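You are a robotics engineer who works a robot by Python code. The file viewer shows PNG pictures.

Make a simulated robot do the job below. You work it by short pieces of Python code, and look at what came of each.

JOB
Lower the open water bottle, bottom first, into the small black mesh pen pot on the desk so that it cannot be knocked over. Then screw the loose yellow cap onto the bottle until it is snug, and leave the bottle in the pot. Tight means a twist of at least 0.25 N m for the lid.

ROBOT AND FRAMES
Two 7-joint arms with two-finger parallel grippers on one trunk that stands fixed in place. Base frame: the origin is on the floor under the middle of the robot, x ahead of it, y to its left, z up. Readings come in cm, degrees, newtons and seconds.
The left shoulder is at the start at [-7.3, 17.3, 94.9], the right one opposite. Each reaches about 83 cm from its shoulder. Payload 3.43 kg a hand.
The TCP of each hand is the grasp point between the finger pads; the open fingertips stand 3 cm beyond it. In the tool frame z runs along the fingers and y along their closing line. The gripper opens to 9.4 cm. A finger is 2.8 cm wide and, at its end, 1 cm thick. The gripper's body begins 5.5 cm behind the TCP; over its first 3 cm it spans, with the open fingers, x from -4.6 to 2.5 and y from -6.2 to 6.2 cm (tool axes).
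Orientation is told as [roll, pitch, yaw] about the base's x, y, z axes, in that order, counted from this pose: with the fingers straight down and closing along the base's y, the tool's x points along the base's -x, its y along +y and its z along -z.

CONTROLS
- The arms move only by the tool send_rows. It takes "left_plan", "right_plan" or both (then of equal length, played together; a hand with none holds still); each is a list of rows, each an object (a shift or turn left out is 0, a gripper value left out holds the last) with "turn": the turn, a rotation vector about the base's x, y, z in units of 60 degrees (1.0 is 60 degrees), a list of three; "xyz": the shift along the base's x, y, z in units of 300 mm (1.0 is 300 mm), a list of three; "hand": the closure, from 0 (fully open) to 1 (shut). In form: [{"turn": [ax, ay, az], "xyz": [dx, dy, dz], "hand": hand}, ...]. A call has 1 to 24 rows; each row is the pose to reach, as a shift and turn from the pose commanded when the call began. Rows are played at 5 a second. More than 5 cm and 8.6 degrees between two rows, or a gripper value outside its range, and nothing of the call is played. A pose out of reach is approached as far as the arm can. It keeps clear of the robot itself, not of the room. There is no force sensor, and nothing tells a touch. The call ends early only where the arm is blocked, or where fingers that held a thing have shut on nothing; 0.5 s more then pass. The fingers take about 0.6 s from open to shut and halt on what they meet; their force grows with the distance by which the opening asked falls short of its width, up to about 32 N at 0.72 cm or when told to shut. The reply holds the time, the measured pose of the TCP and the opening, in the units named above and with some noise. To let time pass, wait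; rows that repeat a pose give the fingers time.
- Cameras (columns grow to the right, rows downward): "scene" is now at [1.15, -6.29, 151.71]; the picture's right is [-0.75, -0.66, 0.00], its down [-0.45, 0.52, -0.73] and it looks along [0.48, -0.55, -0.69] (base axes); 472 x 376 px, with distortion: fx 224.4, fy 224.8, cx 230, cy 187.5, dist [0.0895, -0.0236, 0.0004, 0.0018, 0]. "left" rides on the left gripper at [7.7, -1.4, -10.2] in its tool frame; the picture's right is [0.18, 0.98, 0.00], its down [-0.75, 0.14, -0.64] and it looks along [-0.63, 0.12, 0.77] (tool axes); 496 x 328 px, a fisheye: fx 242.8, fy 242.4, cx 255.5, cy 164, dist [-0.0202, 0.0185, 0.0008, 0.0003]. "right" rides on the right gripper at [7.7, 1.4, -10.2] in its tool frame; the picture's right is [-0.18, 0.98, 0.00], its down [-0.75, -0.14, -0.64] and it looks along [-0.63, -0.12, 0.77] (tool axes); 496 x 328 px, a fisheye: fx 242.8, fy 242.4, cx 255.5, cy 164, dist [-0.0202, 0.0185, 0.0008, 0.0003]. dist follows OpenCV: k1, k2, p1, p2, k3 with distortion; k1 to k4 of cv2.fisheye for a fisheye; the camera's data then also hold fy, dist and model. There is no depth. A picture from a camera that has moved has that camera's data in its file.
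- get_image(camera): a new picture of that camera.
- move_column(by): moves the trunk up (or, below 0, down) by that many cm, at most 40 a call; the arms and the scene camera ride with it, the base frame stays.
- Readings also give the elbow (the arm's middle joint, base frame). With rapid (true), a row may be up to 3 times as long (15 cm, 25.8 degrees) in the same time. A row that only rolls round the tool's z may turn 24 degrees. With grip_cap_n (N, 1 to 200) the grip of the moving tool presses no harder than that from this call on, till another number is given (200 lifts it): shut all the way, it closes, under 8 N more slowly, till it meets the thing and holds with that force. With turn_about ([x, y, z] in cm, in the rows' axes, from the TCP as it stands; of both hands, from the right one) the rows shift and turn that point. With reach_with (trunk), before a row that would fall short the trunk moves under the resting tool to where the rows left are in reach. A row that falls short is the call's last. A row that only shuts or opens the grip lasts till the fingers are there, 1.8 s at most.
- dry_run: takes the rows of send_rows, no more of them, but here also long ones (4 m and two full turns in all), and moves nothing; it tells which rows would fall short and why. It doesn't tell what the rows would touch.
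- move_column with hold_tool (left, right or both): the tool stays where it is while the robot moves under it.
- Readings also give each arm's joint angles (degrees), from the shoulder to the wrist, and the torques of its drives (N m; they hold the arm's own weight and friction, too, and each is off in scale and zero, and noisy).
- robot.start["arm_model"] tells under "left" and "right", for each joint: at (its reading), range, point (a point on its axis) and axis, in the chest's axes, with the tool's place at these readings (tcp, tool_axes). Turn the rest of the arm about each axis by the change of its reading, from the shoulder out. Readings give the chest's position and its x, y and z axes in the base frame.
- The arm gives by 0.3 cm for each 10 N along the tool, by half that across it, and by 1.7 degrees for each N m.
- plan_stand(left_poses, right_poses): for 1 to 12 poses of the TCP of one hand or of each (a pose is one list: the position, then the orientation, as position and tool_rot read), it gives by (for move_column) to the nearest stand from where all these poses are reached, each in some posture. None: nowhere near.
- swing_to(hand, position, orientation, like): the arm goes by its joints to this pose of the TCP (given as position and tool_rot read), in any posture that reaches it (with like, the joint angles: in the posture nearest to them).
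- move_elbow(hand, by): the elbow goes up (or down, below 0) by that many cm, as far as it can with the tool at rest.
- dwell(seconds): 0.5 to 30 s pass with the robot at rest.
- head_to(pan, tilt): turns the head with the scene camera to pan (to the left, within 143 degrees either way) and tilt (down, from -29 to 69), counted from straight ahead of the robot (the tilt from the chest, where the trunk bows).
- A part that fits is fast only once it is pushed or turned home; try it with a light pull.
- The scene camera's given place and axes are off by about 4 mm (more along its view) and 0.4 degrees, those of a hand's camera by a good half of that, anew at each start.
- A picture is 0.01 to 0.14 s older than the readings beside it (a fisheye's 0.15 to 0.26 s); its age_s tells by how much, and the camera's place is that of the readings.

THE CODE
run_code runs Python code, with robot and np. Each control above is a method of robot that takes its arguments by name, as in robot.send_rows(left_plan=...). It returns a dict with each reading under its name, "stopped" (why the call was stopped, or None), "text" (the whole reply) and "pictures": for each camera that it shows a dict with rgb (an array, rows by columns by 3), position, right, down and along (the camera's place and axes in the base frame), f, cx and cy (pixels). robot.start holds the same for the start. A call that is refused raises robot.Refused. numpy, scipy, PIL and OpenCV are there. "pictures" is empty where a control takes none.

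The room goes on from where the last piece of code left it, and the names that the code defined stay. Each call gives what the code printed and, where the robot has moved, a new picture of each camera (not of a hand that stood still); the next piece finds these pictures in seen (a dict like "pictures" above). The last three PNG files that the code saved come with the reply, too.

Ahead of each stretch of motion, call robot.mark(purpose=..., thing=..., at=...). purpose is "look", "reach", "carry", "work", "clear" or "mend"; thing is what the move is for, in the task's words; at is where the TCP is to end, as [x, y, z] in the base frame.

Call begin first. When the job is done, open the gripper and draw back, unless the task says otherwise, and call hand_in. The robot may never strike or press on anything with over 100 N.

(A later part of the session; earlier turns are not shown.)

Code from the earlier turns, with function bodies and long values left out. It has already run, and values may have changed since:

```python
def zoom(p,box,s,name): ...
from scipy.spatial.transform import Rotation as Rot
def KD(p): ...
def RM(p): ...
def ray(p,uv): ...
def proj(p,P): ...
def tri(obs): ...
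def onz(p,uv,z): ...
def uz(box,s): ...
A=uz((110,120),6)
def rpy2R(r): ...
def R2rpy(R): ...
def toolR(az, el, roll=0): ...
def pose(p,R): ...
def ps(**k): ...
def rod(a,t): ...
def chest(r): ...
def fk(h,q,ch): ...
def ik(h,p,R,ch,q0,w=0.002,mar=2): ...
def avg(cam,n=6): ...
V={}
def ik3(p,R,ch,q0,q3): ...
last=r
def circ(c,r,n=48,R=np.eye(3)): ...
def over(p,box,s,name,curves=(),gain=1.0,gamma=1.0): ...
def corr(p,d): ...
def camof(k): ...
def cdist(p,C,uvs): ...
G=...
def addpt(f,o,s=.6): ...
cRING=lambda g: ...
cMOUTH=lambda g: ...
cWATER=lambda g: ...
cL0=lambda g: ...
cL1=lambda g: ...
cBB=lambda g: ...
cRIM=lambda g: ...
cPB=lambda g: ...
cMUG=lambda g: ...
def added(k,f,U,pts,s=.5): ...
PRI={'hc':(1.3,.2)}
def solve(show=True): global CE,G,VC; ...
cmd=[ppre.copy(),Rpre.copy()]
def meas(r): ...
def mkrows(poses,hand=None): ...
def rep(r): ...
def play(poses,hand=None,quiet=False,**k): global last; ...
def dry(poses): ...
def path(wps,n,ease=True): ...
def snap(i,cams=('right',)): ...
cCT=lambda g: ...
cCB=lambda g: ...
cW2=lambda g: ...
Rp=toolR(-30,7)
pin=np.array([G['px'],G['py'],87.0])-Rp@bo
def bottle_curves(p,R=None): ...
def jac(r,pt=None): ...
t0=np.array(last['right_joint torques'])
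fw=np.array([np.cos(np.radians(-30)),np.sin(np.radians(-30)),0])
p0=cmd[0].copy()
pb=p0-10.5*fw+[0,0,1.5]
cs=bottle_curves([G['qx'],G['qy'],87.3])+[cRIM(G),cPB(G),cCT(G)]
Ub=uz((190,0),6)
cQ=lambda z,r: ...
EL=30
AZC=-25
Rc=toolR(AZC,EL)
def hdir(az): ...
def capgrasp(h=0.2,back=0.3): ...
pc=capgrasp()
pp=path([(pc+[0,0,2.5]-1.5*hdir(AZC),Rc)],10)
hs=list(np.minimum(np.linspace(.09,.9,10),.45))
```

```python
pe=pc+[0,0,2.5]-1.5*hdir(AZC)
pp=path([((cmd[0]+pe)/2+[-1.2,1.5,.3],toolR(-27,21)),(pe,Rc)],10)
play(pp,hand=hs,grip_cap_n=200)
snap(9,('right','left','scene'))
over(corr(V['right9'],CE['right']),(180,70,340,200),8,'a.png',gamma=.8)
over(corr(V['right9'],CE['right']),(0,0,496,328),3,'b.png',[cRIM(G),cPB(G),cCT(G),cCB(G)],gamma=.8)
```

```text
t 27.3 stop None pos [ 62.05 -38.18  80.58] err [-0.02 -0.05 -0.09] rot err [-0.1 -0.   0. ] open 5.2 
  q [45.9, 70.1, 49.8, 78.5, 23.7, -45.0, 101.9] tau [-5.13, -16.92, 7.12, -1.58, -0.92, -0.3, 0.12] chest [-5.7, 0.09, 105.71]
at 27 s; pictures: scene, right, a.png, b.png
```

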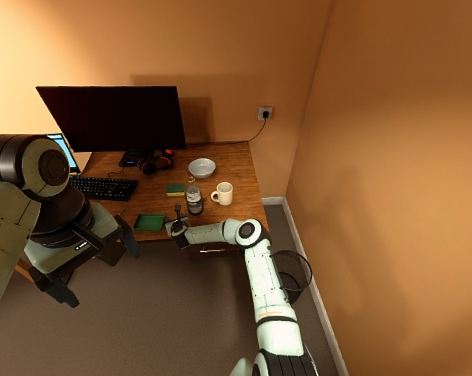

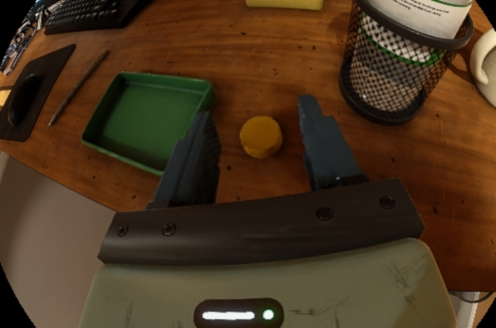

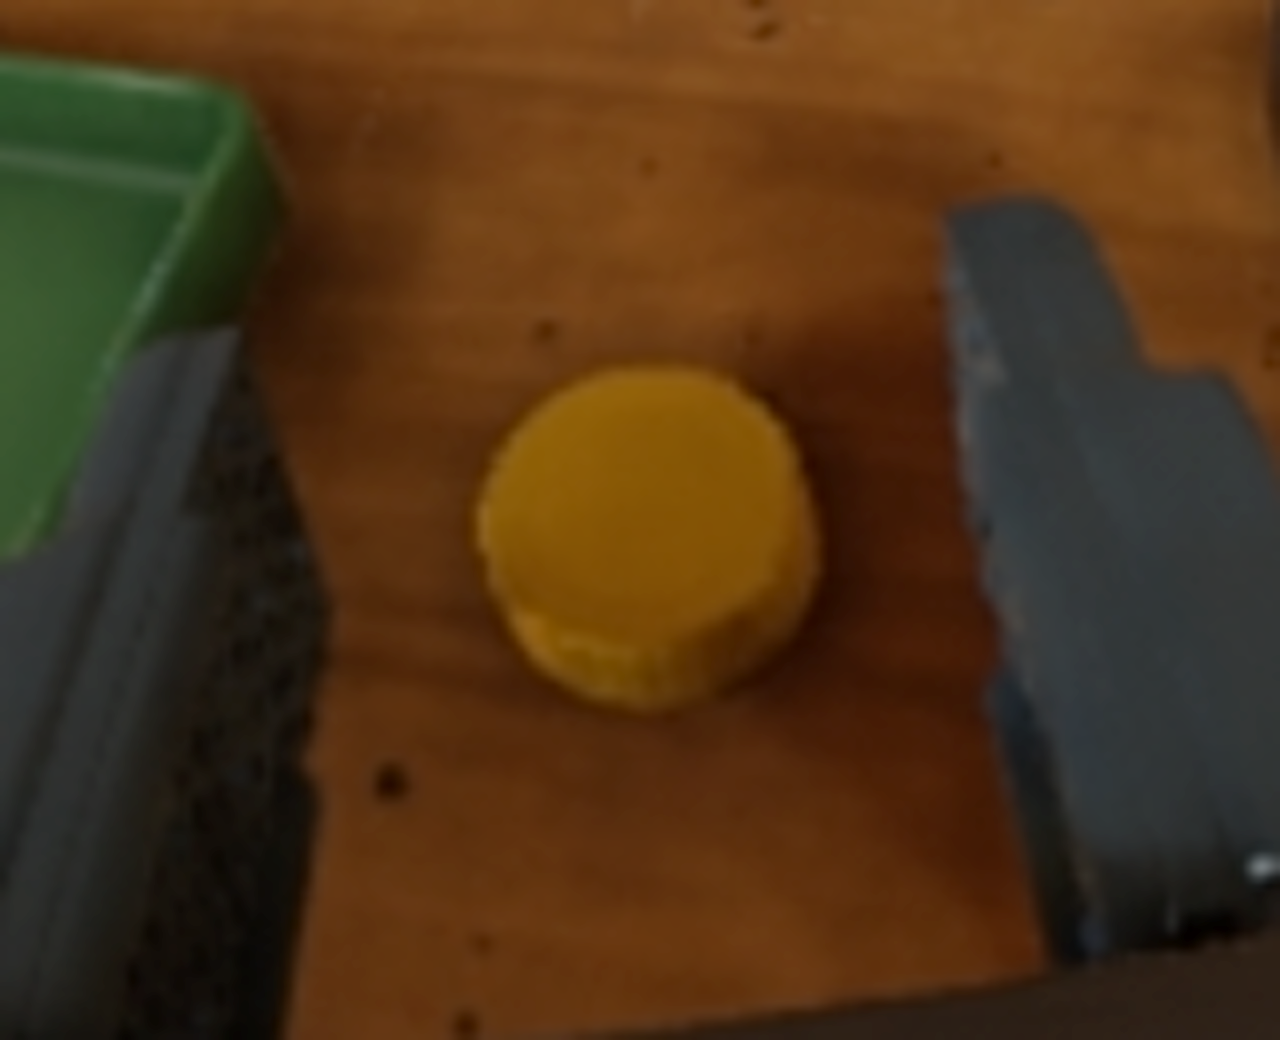

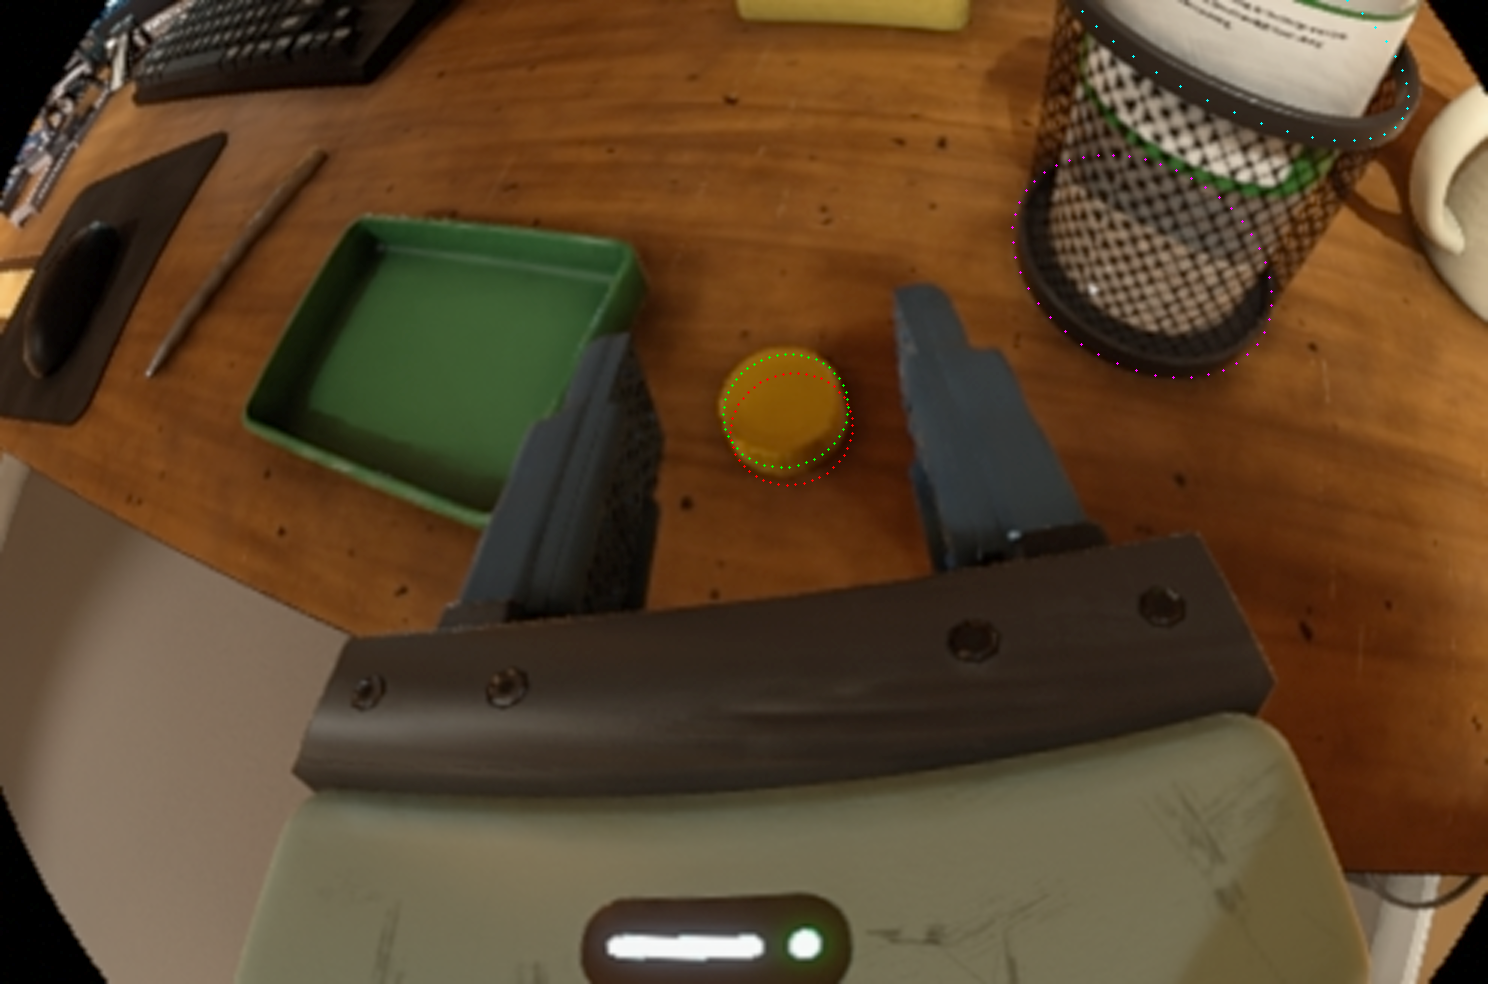

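```python
Ua=uz((180,70),8)
added('right9',cCT,Ua,[(478,520),(500,445),(560,388),(650,364),(730,378),(785,435),(798,500),(770,575),(700,628),(620,648),(540,620),(492,570)])
added('right9',cCB,Ua,[(560,685),(640,713),(720,693),(790,635),(820,560)],.7)
addpt(lambda g:[g['s1x'],g['s1y'],g['zd']],[('right9',Ua(391,781))],.4)
Tp,TR=meas(V['right9']['rd'])
for (sx,sy),uv in [((1,-1),Ua(238,325)),((-1,-1),Ua(333,605)),((1,1),Ua(943,212))]:
    addpt(lambda g,sx=sx,sy=sy,Tp=Tp,TR=TR:Tp+TR@[g['fx']*sx,(g['fy']-2.1)*sy,g['fz']],[('right9',uv)],.7)
from scipy import ndimage as ni
def specks(k):
    p=corr(V[k],CE['right']);im=V[k]['rgb'].astype(float);g=np.log(im[...,0]+8)
    d=ni.gaussian_filter(g,2.5)-ni.gaussian_filter(g,.9)
    bg=ni.median_filter(im,size=(7,7,1));wood=(bg[...,0]>1.45*bg[...,1])&(bg[...,1]>1.5*bg[...,2])&(bg[...,0]>50)
    wood=ni.binary_erosion(wood,iterations=5)
    ys,xs=np.nonzero((d==ni.maximum_filter(d,7))&(d>.075)&wood);out=[]
    for x,y in zip(xs,ys):
        w=np.maximum(d[y-2:y+3,x-2:x+3]-.4*d[y,x],0);cy,cx=ni.center_of_mass(w);uv=(x-2+cx,y-2+cy);P=onz(p,uv,G['zd'])
        if np.linalg.norm(P-p['position'])<42: out.append((uv,P))
    return out
SP={k:specks(k) for k in ('right2','right3','right4','right7','right8','right9')}
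cl=[]
for k,L in SP.items():
    for uv,P in L:
        for c in cl:
            if np.linalg.norm(c[0][2]-P)<.55 and all(a[0]!=k for a in c): c.append((k,uv,P));break
        else: cl.append([(k,uv,P)])
cl=[c for c in cl if len(c)>1 and any(a[0] in('right8','right9','right7') for a in c)]
for i,c in enumerate(cl):
    print([(a[0],a[2][:2].round(2).tolist()) for a in c])
    G[f't{i}x'],G[f't{i}y']=c[0][2][:2]
    addpt(lambda g,i=i:[g[f't{i}x'],g[f't{i}y'],g['zd']],[(a[0],a[1]) for a in c],.5)
solve()
for k in ('right2','right3','right4','right8','right9'):
    Tp,TR=meas(V[k]['rd']);print(k,TR.T@(V[k]['position']-Tp),VC[k]['position']-V[k]['position'])
```

```text
[('right2', [40.92, -62.11]), ('right3', [40.88, -62.41]), ('right8', [41.28, -62.25])]
[('right3', [63.97, -58.1]), ('right8', [64.16, -57.96])]
[('right3', [45.33, -66.02]), ('right8', [45.57, -65.89])]
[('right3', [65.45, -41.39]), ('right4', [65.7, -41.31]), ('right8', [65.81, -41.16])]
[('right3', [65.15, -37.45]), ('right4', [64.85, -37.48]), ('right9', [65.5, -37.74])]
[('right3', [51.21, -50.71]), ('right9', [51.51, -50.61])]
[('right4', [72.85, -52.94]), ('right9', [72.93, -52.9])]
[('right4', [72.33, -49.56]), ('right8', [72.13, -49.38])]
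[('right4', [68.69, -47.38]), ('right9', [68.87, -46.92])]
[('right7', [49.36, -66.07]), ('right8', [49.48, -65.94])]
[('right7', [71.3, -23.59]), ('right8', [71.38, -23.46]), ('right9', [71.59, -23.44])]
[('right8', [70.64, -49.04]), ('right9', [70.97, -48.95])]
[('right8', [71.58, -47.83]), ('right9', [71.81, -47.84])]
[('right8', [61.42, -57.87]), ('right9', [61.47, -58.07])]
[('right8', [60.95, -56.57]), ('right9', [61.22, -56.88])]
[('right8', [58.35, -54.1]), ('right9', [58.57, -54.14])]
[('right8', [63.57, -46.03]), ('right9', [63.73, -46.02])]
cost 144.53158379169307 544
bx=46.88±0.11, by=-59.47±0.08, zring=94.83±0.11, rring=1.48±0.03, zmouth=96.07±0.11, rmouth=1.18±0.03, zw=88.80±0.10, rw=2.89±0.02, zl0=81.30±0.15, zl1=86.16±0.12, rb=3.32±0.03, zd=74.93±0.12, rbb=3.25±0.09, px=64.05±0.11, py=-51.36±0.05, zrim=84.14±0.11, rrim=3.97±0.02, rpb=4.27±0.03, cx=65.21±0.09, cy=-39.45±0.04, hc=1.20±0.04, mx=57.26±0.22, my=-66.19±0.15, mz=83.85±0.17, rm=3.92±0.05, kx=27.60±0.20, ky=-63.87±0.27, nx=64.84±0.20, ny=-58.38±0.14, rc=1.56±0.01, fy=4.79±0.04, fz=2.99±0.05, fx=1.37±0.02, s1x=64.61±0.09, s1y=-36.10±0.05, s2x=45.55±0.11, s2y=-66.08±0.10, b2x=46.86±0.11, b2y=-59.61±0.08, qx=63.88±0.15, qy=-51.33±0.08, dzp=0.32±0.04, t0x=41.24±0.10, t0y=-62.46±0.10, t1x=64.40±0.14, t1y=-58.14±0.09, t2x=45.62±0.11, t2y=-66.12±0.11, t3x=66.00±0.12, t3y=-41.22±0.07, t4x=65.46±0.11, t4y=-37.62±0.06, t5x=51.48±0.10, t5y=-50.68±0.07, t6x=72.99±0.13, t6y=-52.95±0.08, t7x=72.45±0.15, t7y=-49.53±0.08, t8x=68.98±0.12, t8y=-47.06±0.08, t9x=49.53±0.12, t9y=-66.20±0.13, t10x=71.69±0.11, t10y=-23.32±0.09, t11x=71.03±0.12, t11y=-49.05±0.08, t12x=71.89±0.12, t12y=-47.91±0.07, t13x=61.53±0.12, t13y=-58.10±0.10, t14x=61.20±0.12, t14y=-56.85±0.09, t15x=58.55±0.11, t15y=-54.23±0.08, t16x=63.77±0.10, t16y=-46.07±0.06
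{'scene': array([-0.002,  0.16 , -0.059, -0.243, -0.041, -0.035]), 'left': array([ 0.157,  0.136,  0.077, -0.241,  0.229, -0.138]), 'right': array([-0.038,  0.053,  0.193, -0.286, -0.024, -0.04 ])}
right2 [  7.582   1.377 -10.247] [ 0.134  0.02  -0.12 ]
right3 [  7.695   1.439 -10.277] [ 0.165 -0.009 -0.204]
right4 [  7.6     1.454 -10.063] [ 0.078  0.006 -0.202]
right8 [  7.676   1.373 -10.094] [ 0.088  0.001 -0.126]
right9 [  7.737   1.383 -10.092] [-0.039  0.062 -0.222]
at 27 s; pictures: none, as the robot has not moved
```

```python
for i in range(3,10):
    k=f'right{i}';Tp,TR=V[k]['cmd'];print(k,TR.T@(V[k]['position']-Tp),(TR.T@RM(V[k]))[:,2])
pc=capgrasp(.25,.3);print(pc)
pp=path([(pc+[0,0,1]-.2*hdir(AZC),Rc),(pc,Rc)],6)
play(pp)
snap(10,('right',))
play([(pc,Rc)],hand=1,grip_cap_n=25)
snap(11,('right',))
over(corr(V['right10'],CE['right']),(180,70,340,200),7,'a.png',[cCT(G),cCB(G)],gamma=.7)
over(corr(V['right11'],CE['right']),(180,70,340,200),8,'b.png',[cCT(G),cCB(G)],gamma=.7)
```

```text
right3 [  7.742   1.405 -10.224] [-0.63  -0.119  0.767]
right4 [  7.571   1.536 -10.065] [-0.627 -0.125  0.769]
right5 [  7.587   1.495 -10.061] [-0.629 -0.12   0.768]
right6 [  7.601   1.578 -10.189] [-0.628 -0.119  0.769]
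right7 [  7.533   1.573 -10.171] [-0.627 -0.121  0.769]
right8 [  7.694   1.414 -10.135] [-0.633 -0.117  0.765]
right9 [  7.648   1.421 -10.056] [-0.631 -0.117  0.767]
[ 63.764 -38.774  77.891]
t 28.9 stop None pos [ 63.74 -38.69  77.85] err [-0.02  0.08 -0.04] rot err [-0.1 -0.1  0. ] open 5.2 
  q [43.2, 75.3, 48.5, 69.3, 22.2, -41.0, 101.2] tau [-4.96, -17.36, 6.49, -2.03, -0.89, -0.21, 0.12] chest [-5.7, 0.09, 105.71]
t 30.0 stop None pos [ 63.78 -38.75  77.94] err [0.02 0.02 0.05] rot err [-0.1 -0.1  0. ] open 3.06 
  q [43.2, 75.2, 48.5, 69.4, 22.3, -41.0, 101.2] tau [-5.16, -18.24, 6.58, -1.37, -0.68, -0.25, 0.04] chest [-5.7, 0.09, 105.71]
at 30 s; pictures: scene, right, a.png, b.png
```

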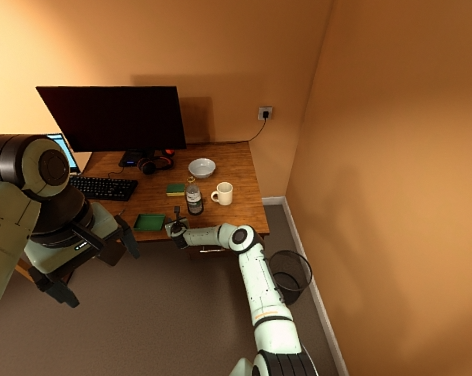

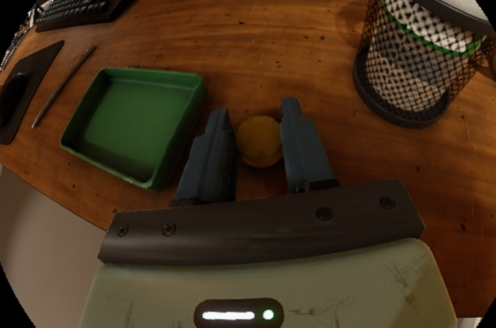

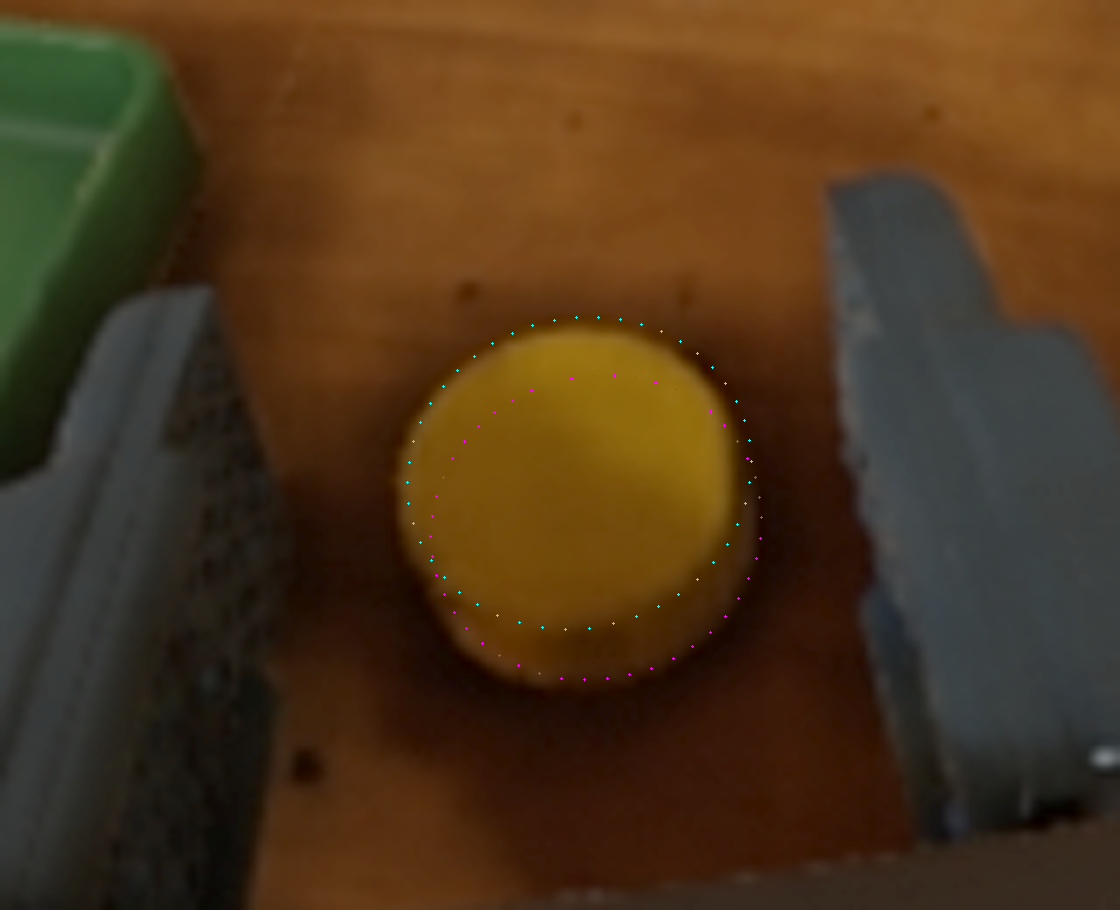

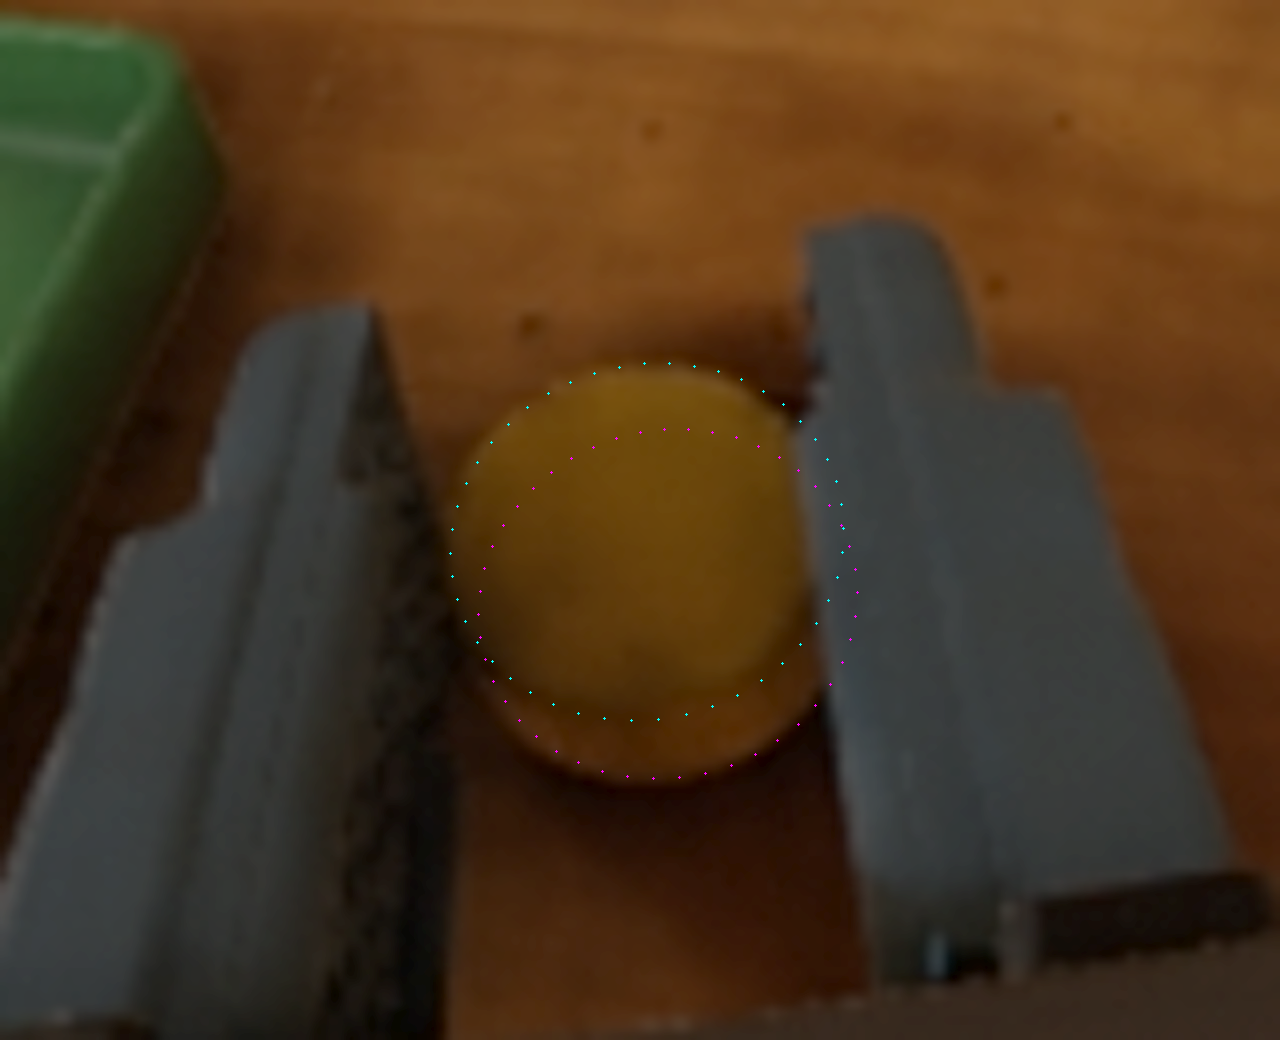

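```python
CT=np.array([7.66,1.405,-10.155])
CR=Rot.from_matrix([meas(V[f'right{i}']['rd'])[1].T@RM(V[f'right{i}']) for i in range(2,12)]).mean().as_matrix()
CT=np.mean([meas(V[f'right{i}']['rd'])[1].T@(V[f'right{i}']['position']-meas(V[f'right{i}']['rd'])[0]) for i in range(2,12)],0)
def tcpof(p):
    R=RM(p)@CR.T; return np.array(p['position'])-R@CT,R
Tp,TR=tcpof(V['right11']);cb=TR.T@(np.array([G['cx'],G['cy'],G['zd']])-Tp);print(CT,cb,Tp-cmd[0])
cb[1]=0;cb-=.02*Rc.T@hdir(AZC)
def cp(P,az,el=EL,o=None):
    R=toolR(az,el);return (np.array(P,float)-R@(cb if o is None else o),R)
M=np.array([G['qx'],G['qy'],G['zmouth']+G['dzp']])
AZ0=6
c0=np.array([G['cx'],G['cy'],G['zd']])
pp=path([cp(c0+[-.3,0,5],-25),cp(c0+[-3,-1,16],-17),cp(c0+[-4.8,-6,22.5],-4),cp(M-4*hdir(AZ0)+[0,0,1.5],AZ0)],16)
print(dry(pp+[cp(M+[0,0,1],AZ0),cp(M-[0,0,.7],AZ0)]+[cp(M-[0,0,.7],a) for a in (-10,-25,-40,-55,-62,-66)]))
robot.mark(purpose='carry',thing='yellow cap',at=[float(v) for v in cp(M-[0,0,.7],AZ0)[0]])
play(pp)
snap(12,('right','left','scene'))
cs=[cQ('zmouth','rmouth')(G),cQ('zring','rring')(G),cQ('zw','rw')(G),cRIM(G)]
def capcurves(p):
    Tp,TR=tcpof(p);Q=TR@toolR(0,EL).T;b=Tp+TR@cb
    return [circ(b,1.56,R=Q),circ(b+Q[:,2]*1.2,1.51,R=Q)]
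over(corr(V['right12'],CE['right']),(180,50,340,200),8,'a.png',gamma=.7)
over(corr(V['right12'],CE['right']),(180,50,340,200),6,'b.png',cs+capcurves(V['right12']),gamma=.7)
```

```text
[  7.618   1.401 -10.151] [-1.703  0.092  2.877] [ 0.003  0.1   -0.048]
every row is in reach
t 33.7 stop None pos [ 58.26 -51.85 100.81] err [-0.03  0.07  0.  ] rot err [0.  0.  0.1] open 3.06 
  q [39.3, 38.7, 5.9, 61.9, 53.8, 32.3, 90.1] tau [-4.61, -18.25, 2.61, -6.64, 0.47, 0.07, 0.14] chest [-5.71, 0.09, 105.7]
at 34 s; pictures: scene, right, a.png, b.png
```

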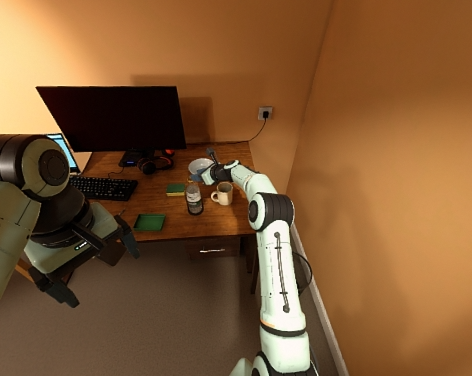

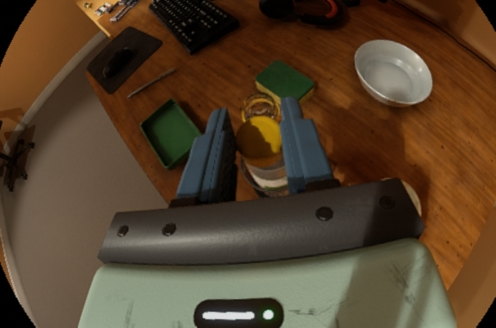

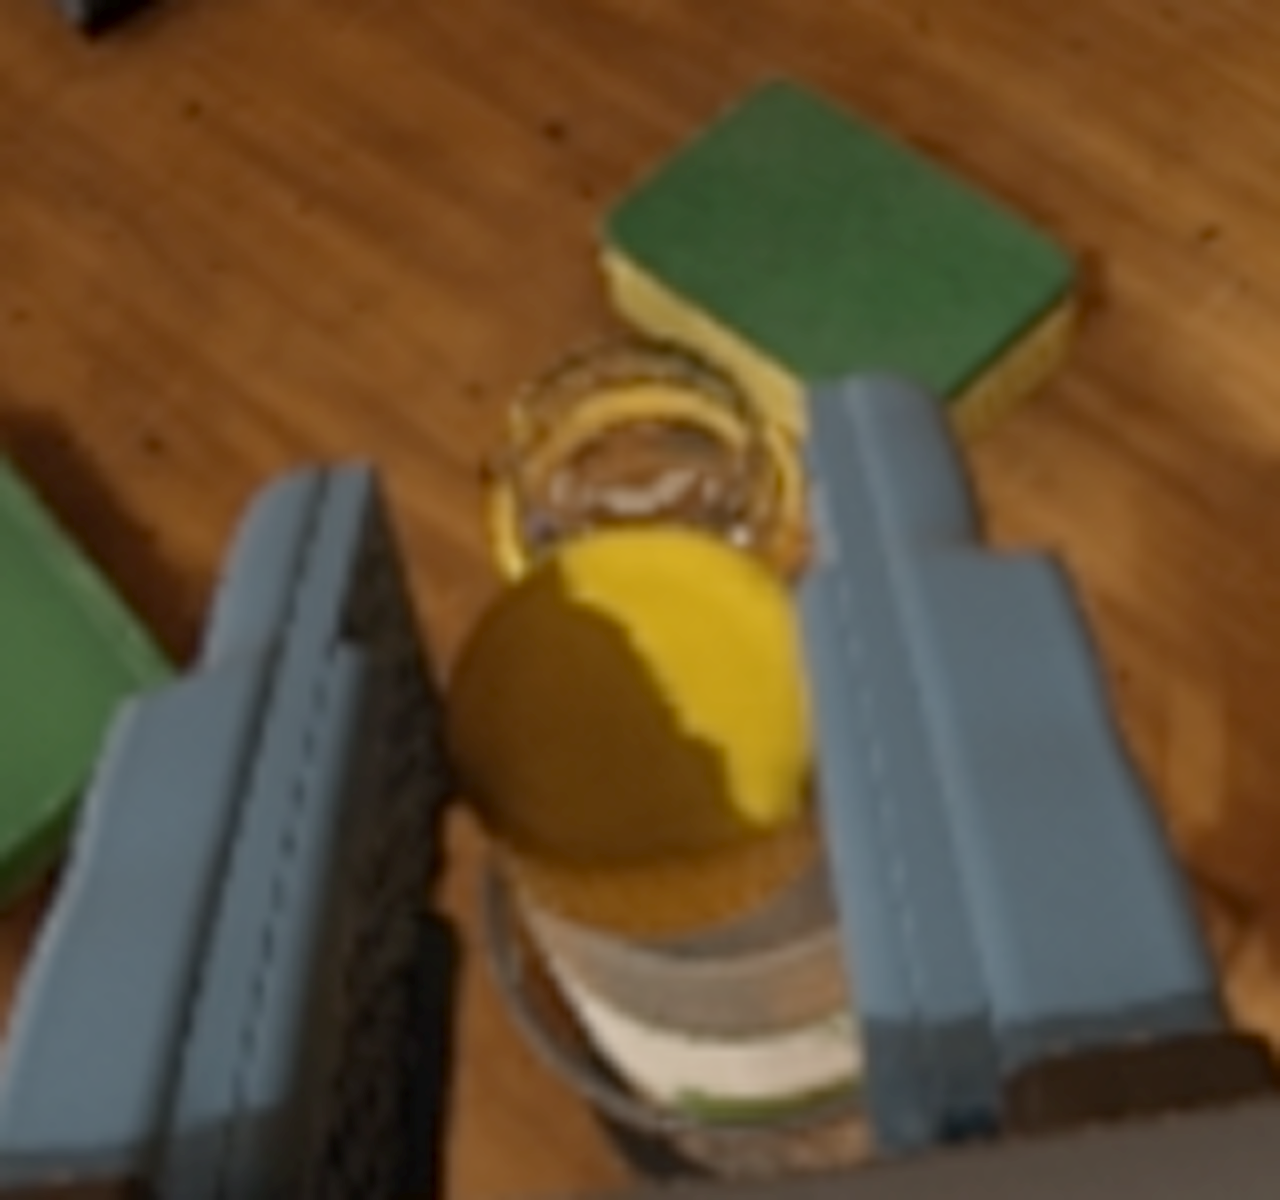

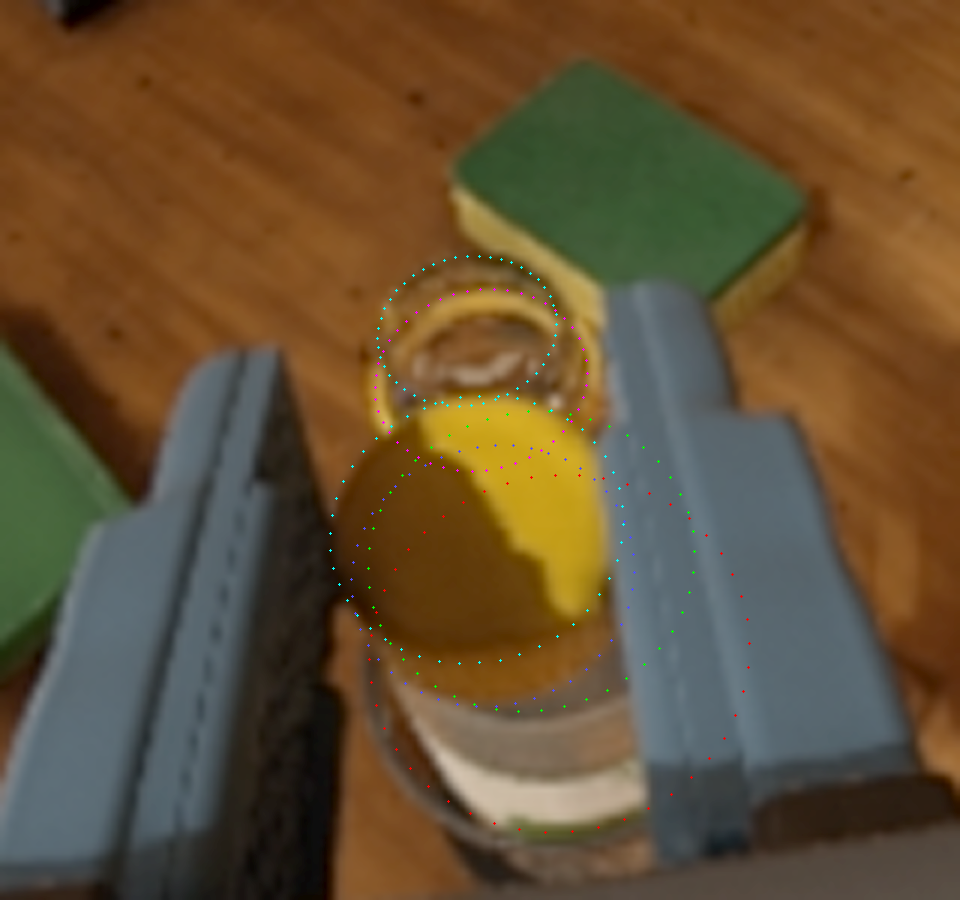

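```python
M=np.array([G['qx'],G['qy'],G['zmouth']+G['dzp']])-0.04*hdir(AZ0)+[0,-.03,0]
def at(dz,az,el=EL): return cp(M+[0,0,dz],az,el)
play(path([cp(M-.8*hdir(AZ0)+[0,0,1.1],AZ0),at(.7,AZ0),at(.15,AZ0)],7))
W=1/np.array([.5,.7,.5,.45,.15,.15,.06])
def force(r,t0):
    J=-jac(r,cb)[2];d=np.array(r['right_joint torques'])-t0;return float((J*W)@(d*W)/((J*W)@(J*W)))
t0=np.array(last['right_joint torques'])
def where(i=None):
    p=avg('right',1 if i is None else 5)
    if i is not None: V[f'right{i}']=p;p['rd']={a:b for a,b in last.items() if a!='pictures'};p['cmd']=(cmd[0].copy(),cmd[1].copy())
    Tp,TR=tcpof(p);return (Tp+TR@cb-M).round(2),Rot.from_matrix(TR@cmd[1].T).as_rotvec(degrees=True).round(2)
print(where())
for dz in (-.15,-.35,-.5,-.65,-.8,-.95):
    r=play([at(dz,AZ0)],quiet=True);F=force(r,t0);print(dz,round(F,1),r['right_joint torques'],r['right_opening'],where())
    if F>4:break
where(13)
over(corr(V['right13'],CE['right']),(180,50,340,200),7,'a.png',cs+capcurves(V['right13']),gamma=.7)
```

```text
t 35.5 stop None pos [ 62.21 -51.5   99.45] err [-0.02  0.04 -0.01] rot err [-0.  0.  0.] open 3.06 
  q [34.1, 47.6, 1.3, 47.4, 49.5, 34.8, 98.8] tau [-3.96, -19.63, 2.15, -6.53, 0.62, -0.24, 0.07] chest [-5.7, 0.09, 105.71]
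(array([ 0.04, -0.11,  0.09]), array([ 0.01, -0.  ,  0.11]))
-0.15 -0.3 [-4.33, -19.27, 2.43, -6.9, 0.66, -0.22, 0.05] 3.06 (array([-0.01, -0.07, -0.12]), array([0.04, 0.03, 0.02]))
-0.35 -0.3 [-4.42, -19.36, 2.66, -6.67, 0.65, -0.2, 0.07] 3.06 (array([-0.1 , -0.05, -0.22]), array([0.07, 0.08, 0.09]))
-0.5 1.3 [-3.85, -18.85, 1.93, -5.86, 0.42, -0.25, 0.06] 3.06 (array([-0.02, -0.  , -0.39]), array([0.03, 0.  , 0.01]))
-0.65 3.0 [-3.72, -17.45, 1.81, -5.15, 0.28, -0.19, 0.04] 3.06 (array([-0.04, -0.01, -0.39]), array([-0.  , -0.07,  0.01]))
-0.8 5.1 [-3.76, -15.26, 1.45, -4.48, 0.07, -0.16, 0.05] 3.06 (array([-0.06, -0.07, -0.47]), array([ 0.01, -0.23,  0.04]))
at 38 s; pictures: scene, right, a.png
```

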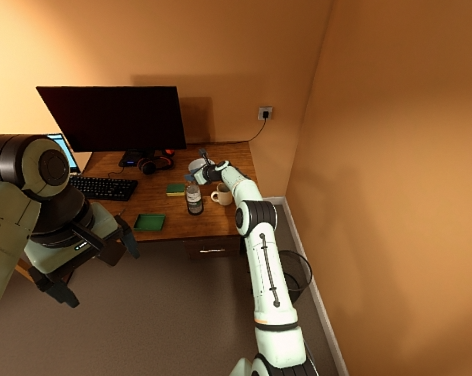

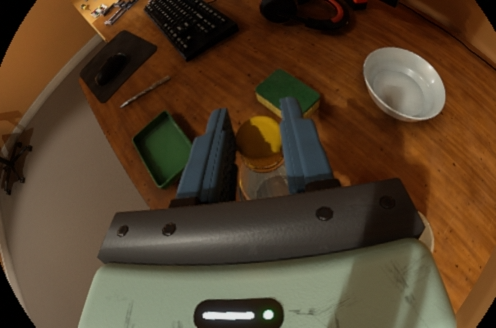

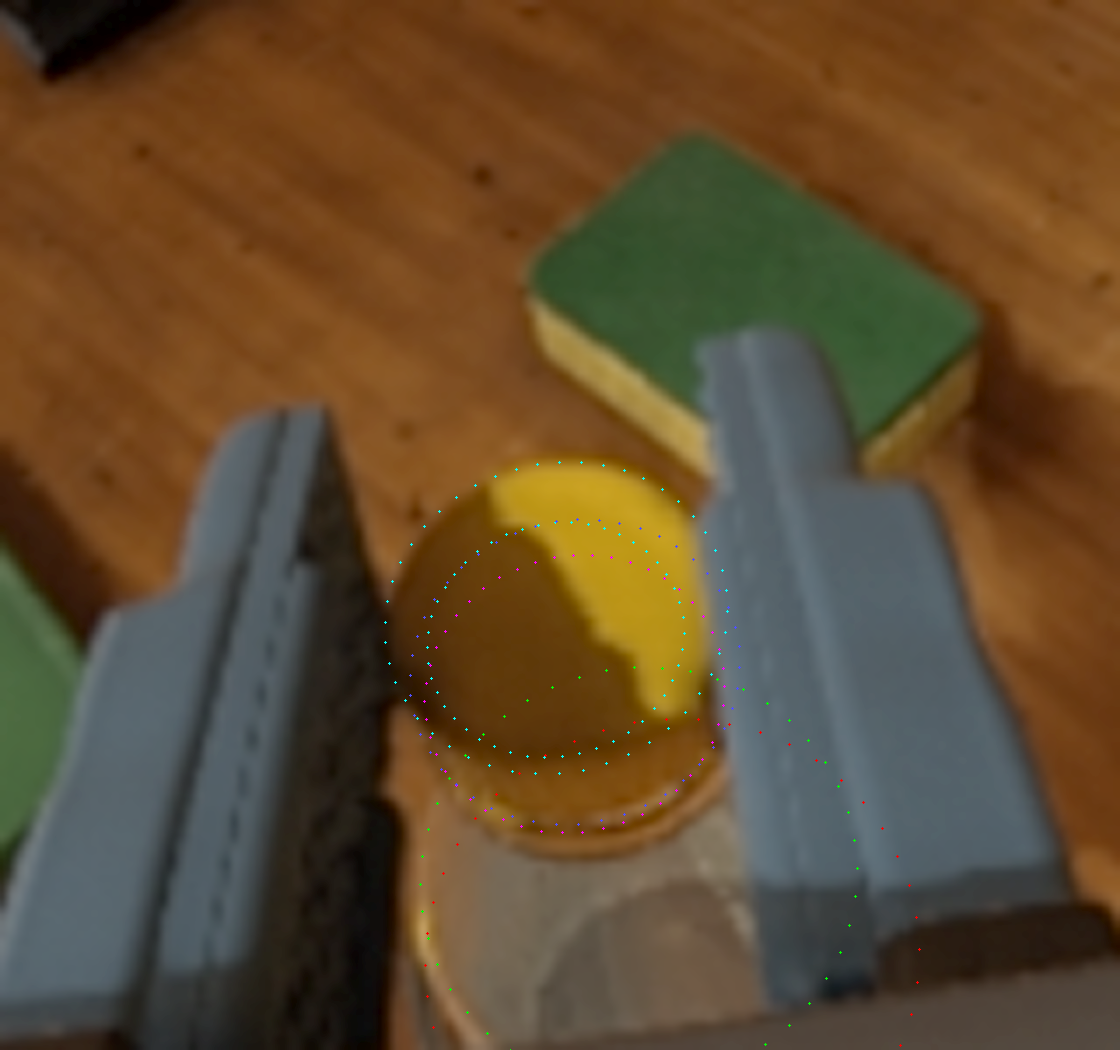

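```python
def prof(a0,a1,vmax=8.0):
    D=abs(a1-a0);n=3
    while True:
        w=np.minimum(1,np.minimum(np.arange(1,n+1),np.arange(n,0,-1))/2.5);w=w/w.sum()*D
        if w.max()<=vmax:return a0+np.sign(a1-a0)*np.cumsum(w)
        n+=1
robot.mark(purpose='work',thing='yellow cap',at=[float(v) for v in at(-.9,-62)[0]])
play([at(-.85,a) for a in prof(6,-28,6)]);print(where(14))
over(corr(V['right14'],CE['right']),(180,50,340,200),7,'a.png',cs+capcurves(V['right14']),gamma=.7)
V['left14']=avg('left')
im=np.hstack([V[k]['rgb'][105:175,50:125] for k in ('left8','left12','left14')]);zoom(im,(0,0,225,70),7,'b.png')
```

```text
t 40.2 stop None pos [ 62.5  -50.59  98.86] err [0.09 0.02 0.4 ] rot err [-0.1 -0.2  0.1] open 3.06 
  q [17.8, 41.5, -9.5, 67.8, 68.5, -6.9, 103.9] tau [-4.55, -14.3, 0.99, -4.84, 0.02, -0.03, 0.1] chest [-5.74, 0.12, 105.7]
(array([ 0.05, -0.09, -0.48]), array([-0.14, -0.3 ,  0.1 ]))
at 40 s; pictures: scene, right, a.png, b.png
```

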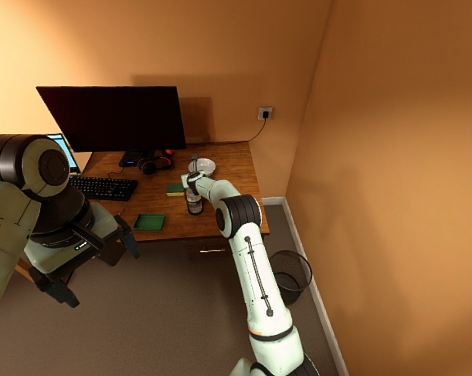

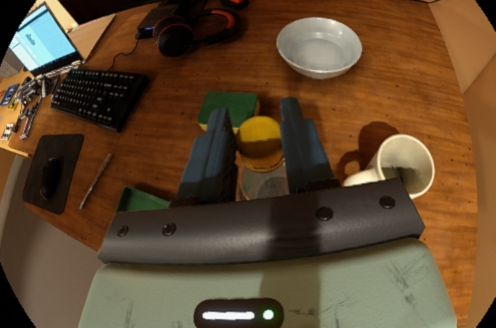

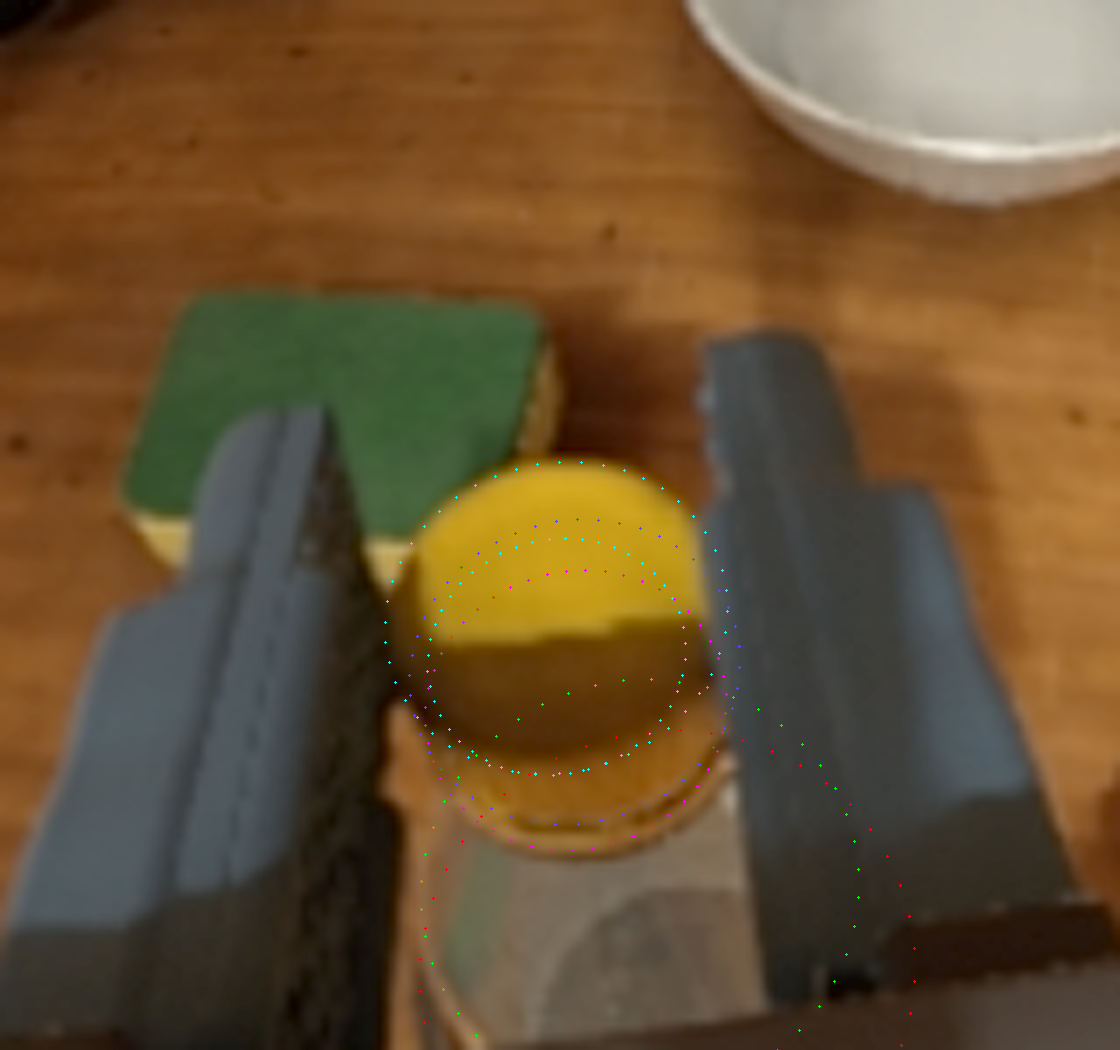

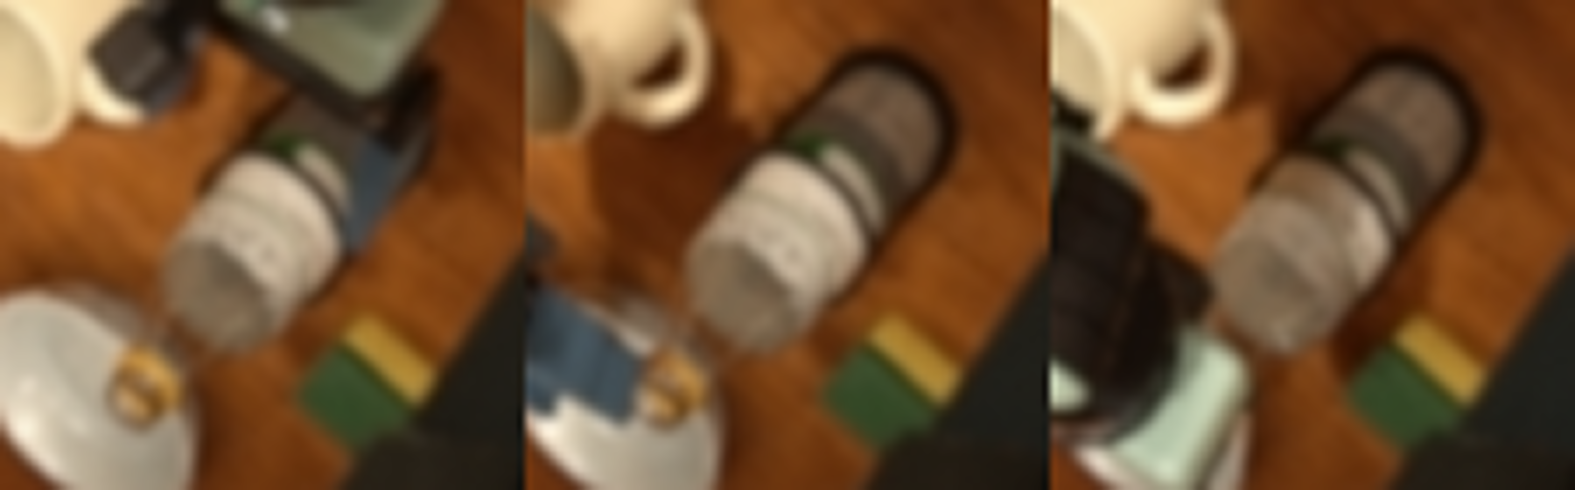

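```python
pp=[at(-.88,a) for a in prof(-28,-64,7)]
print(dry(pp+[at(-.88,-67),at(-.88,-70)]))
play(pp);print(where(15))
over(corr(V['right15'],CE['right']),(180,50,340,200),7,'a.png',cs+capcurves(V['right15']),gamma=.7)
V['left15']=avg('left');V['scene15']=avg('scene')
zoom(V['scene15'],(160,160,240,230),10,'b.png')
print(dry([at(-.5,a) for a in prof(-64,8)]+[at(-.5,10),at(-.5,12),at(-.5,14)]))
```

```text
every row is in reach
t 42.1 stop None pos [ 63.13 -49.89  98.82] err [-0.    0.02  0.39] rot err [-0.3  0.   0.1] open 3.06 
  q [7.5, 57.7, -14.3, 41.9, 107.2, -47.0, 88.0] tau [-4.94, -14.59, 0.53, -4.63, 0.04, 0.0, 0.09] chest [-5.69, -0.05, 105.7]
(array([-0.05, -0.07, -0.46]), array([-0.52, -0.04,  0.16]))
every row is in reach
at 42 s; pictures: scene, right, a.png, b.png
```

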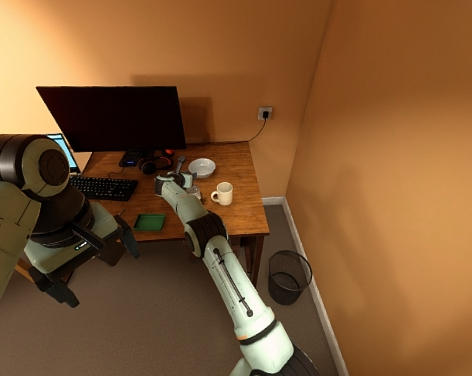

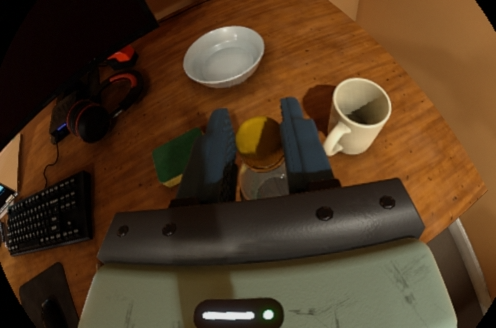

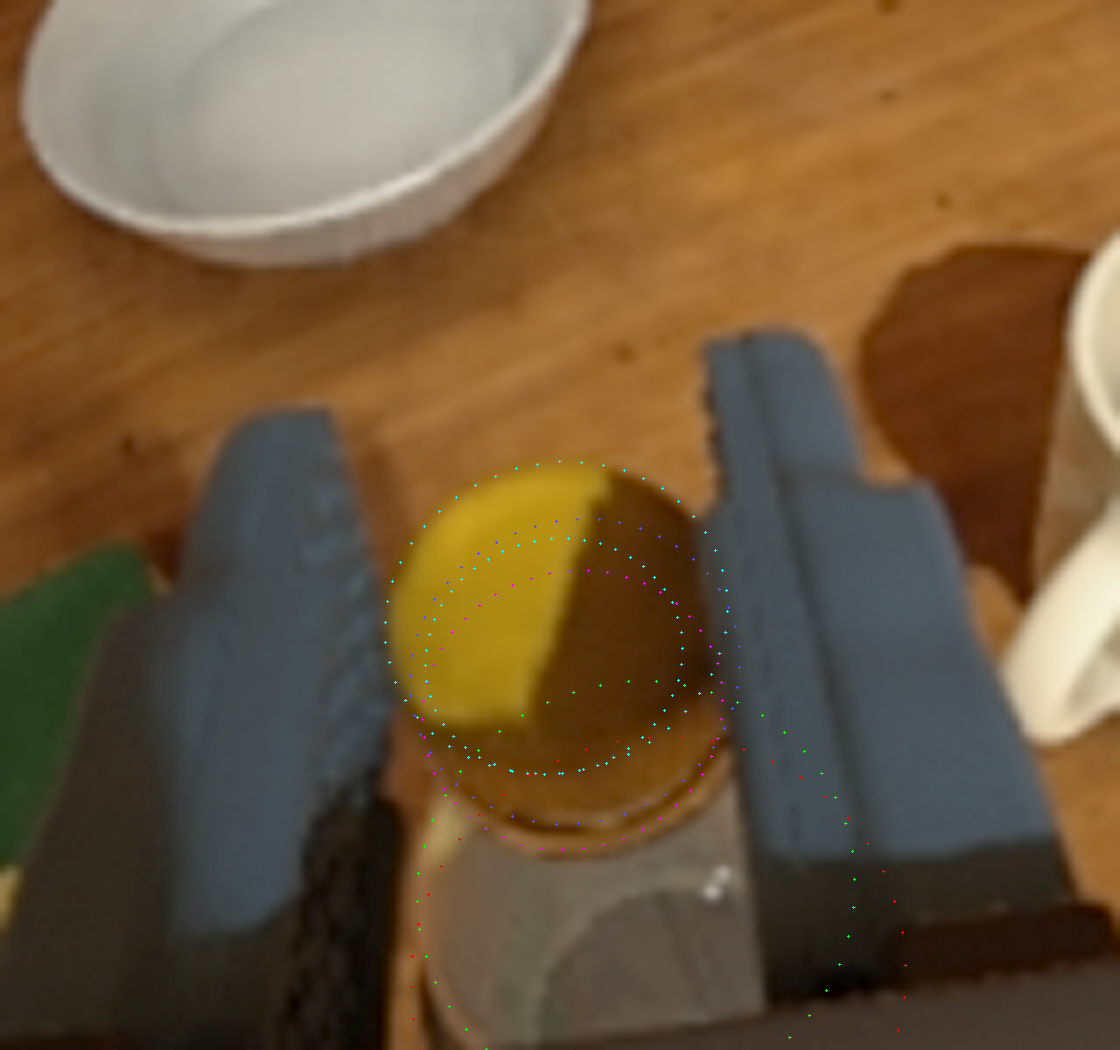

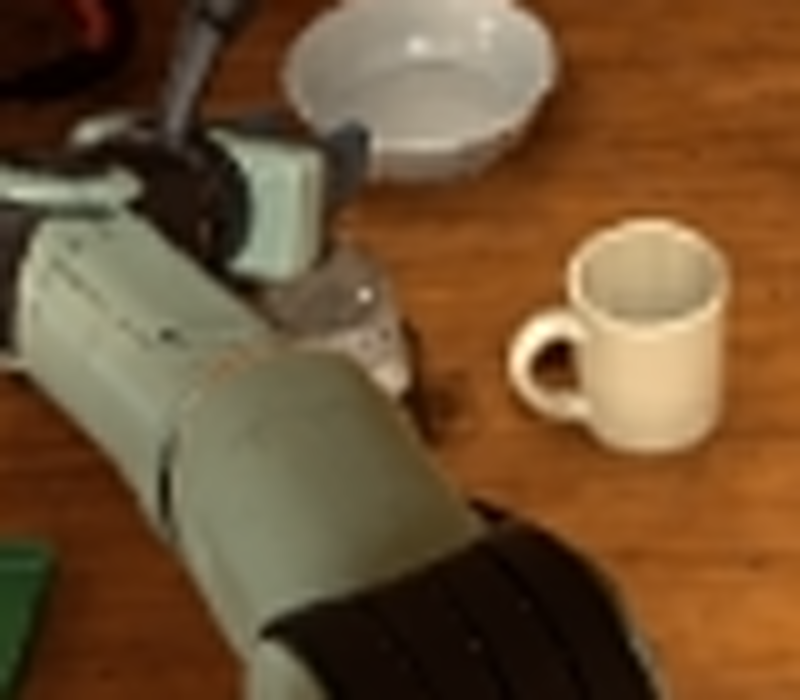

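```python
AZA,AZB=12,-68
def back(az,dz,el=EL):
    pr=prof(az,AZA);pp=[at(dz,az,el)]*2+[at(dz,a,el) for a in pr]
    play(pp,hand=[1]+[.52]*(len(pp)-1))
def shots(ks,name='a.png',box=(215,95,310,200),s=5):
    im=np.hstack([V[k]['rgb'][box[1]:box[3],box[0]:box[2]] for k in ks]);im=(255*(im/255.)**.7).astype(np.uint8);zoom(im,(0,0,im.shape[1],im.shape[0]),s,name)
back(-64,-.5);print(where(16));V['left16']=avg('left');V['scene16']=avg('scene')
shots(['right13','right15','right16'])
shots(['left12','left16'],'b.png',(50,105,125,175),9)
```

```text
t 45.5 stop None pos [ 62.34 -51.63  98.76] err [ 0.08  0.07 -0.05] rot err [-0.   0.3 -0.1] open 4.55 
  q [36.1, 52.8, 3.4, 37.1, 44.8, 43.7, 100.2] tau [-4.35, -19.49, 2.3, -7.02, 0.77, -0.1, 0.08] chest [-5.69, -0.08, 105.66]
(array([ 0.04, -0.11, -0.51]), array([-0.05,  0.31, -0.23]))
at 46 s; pictures: scene, right, a.png, b.png
```

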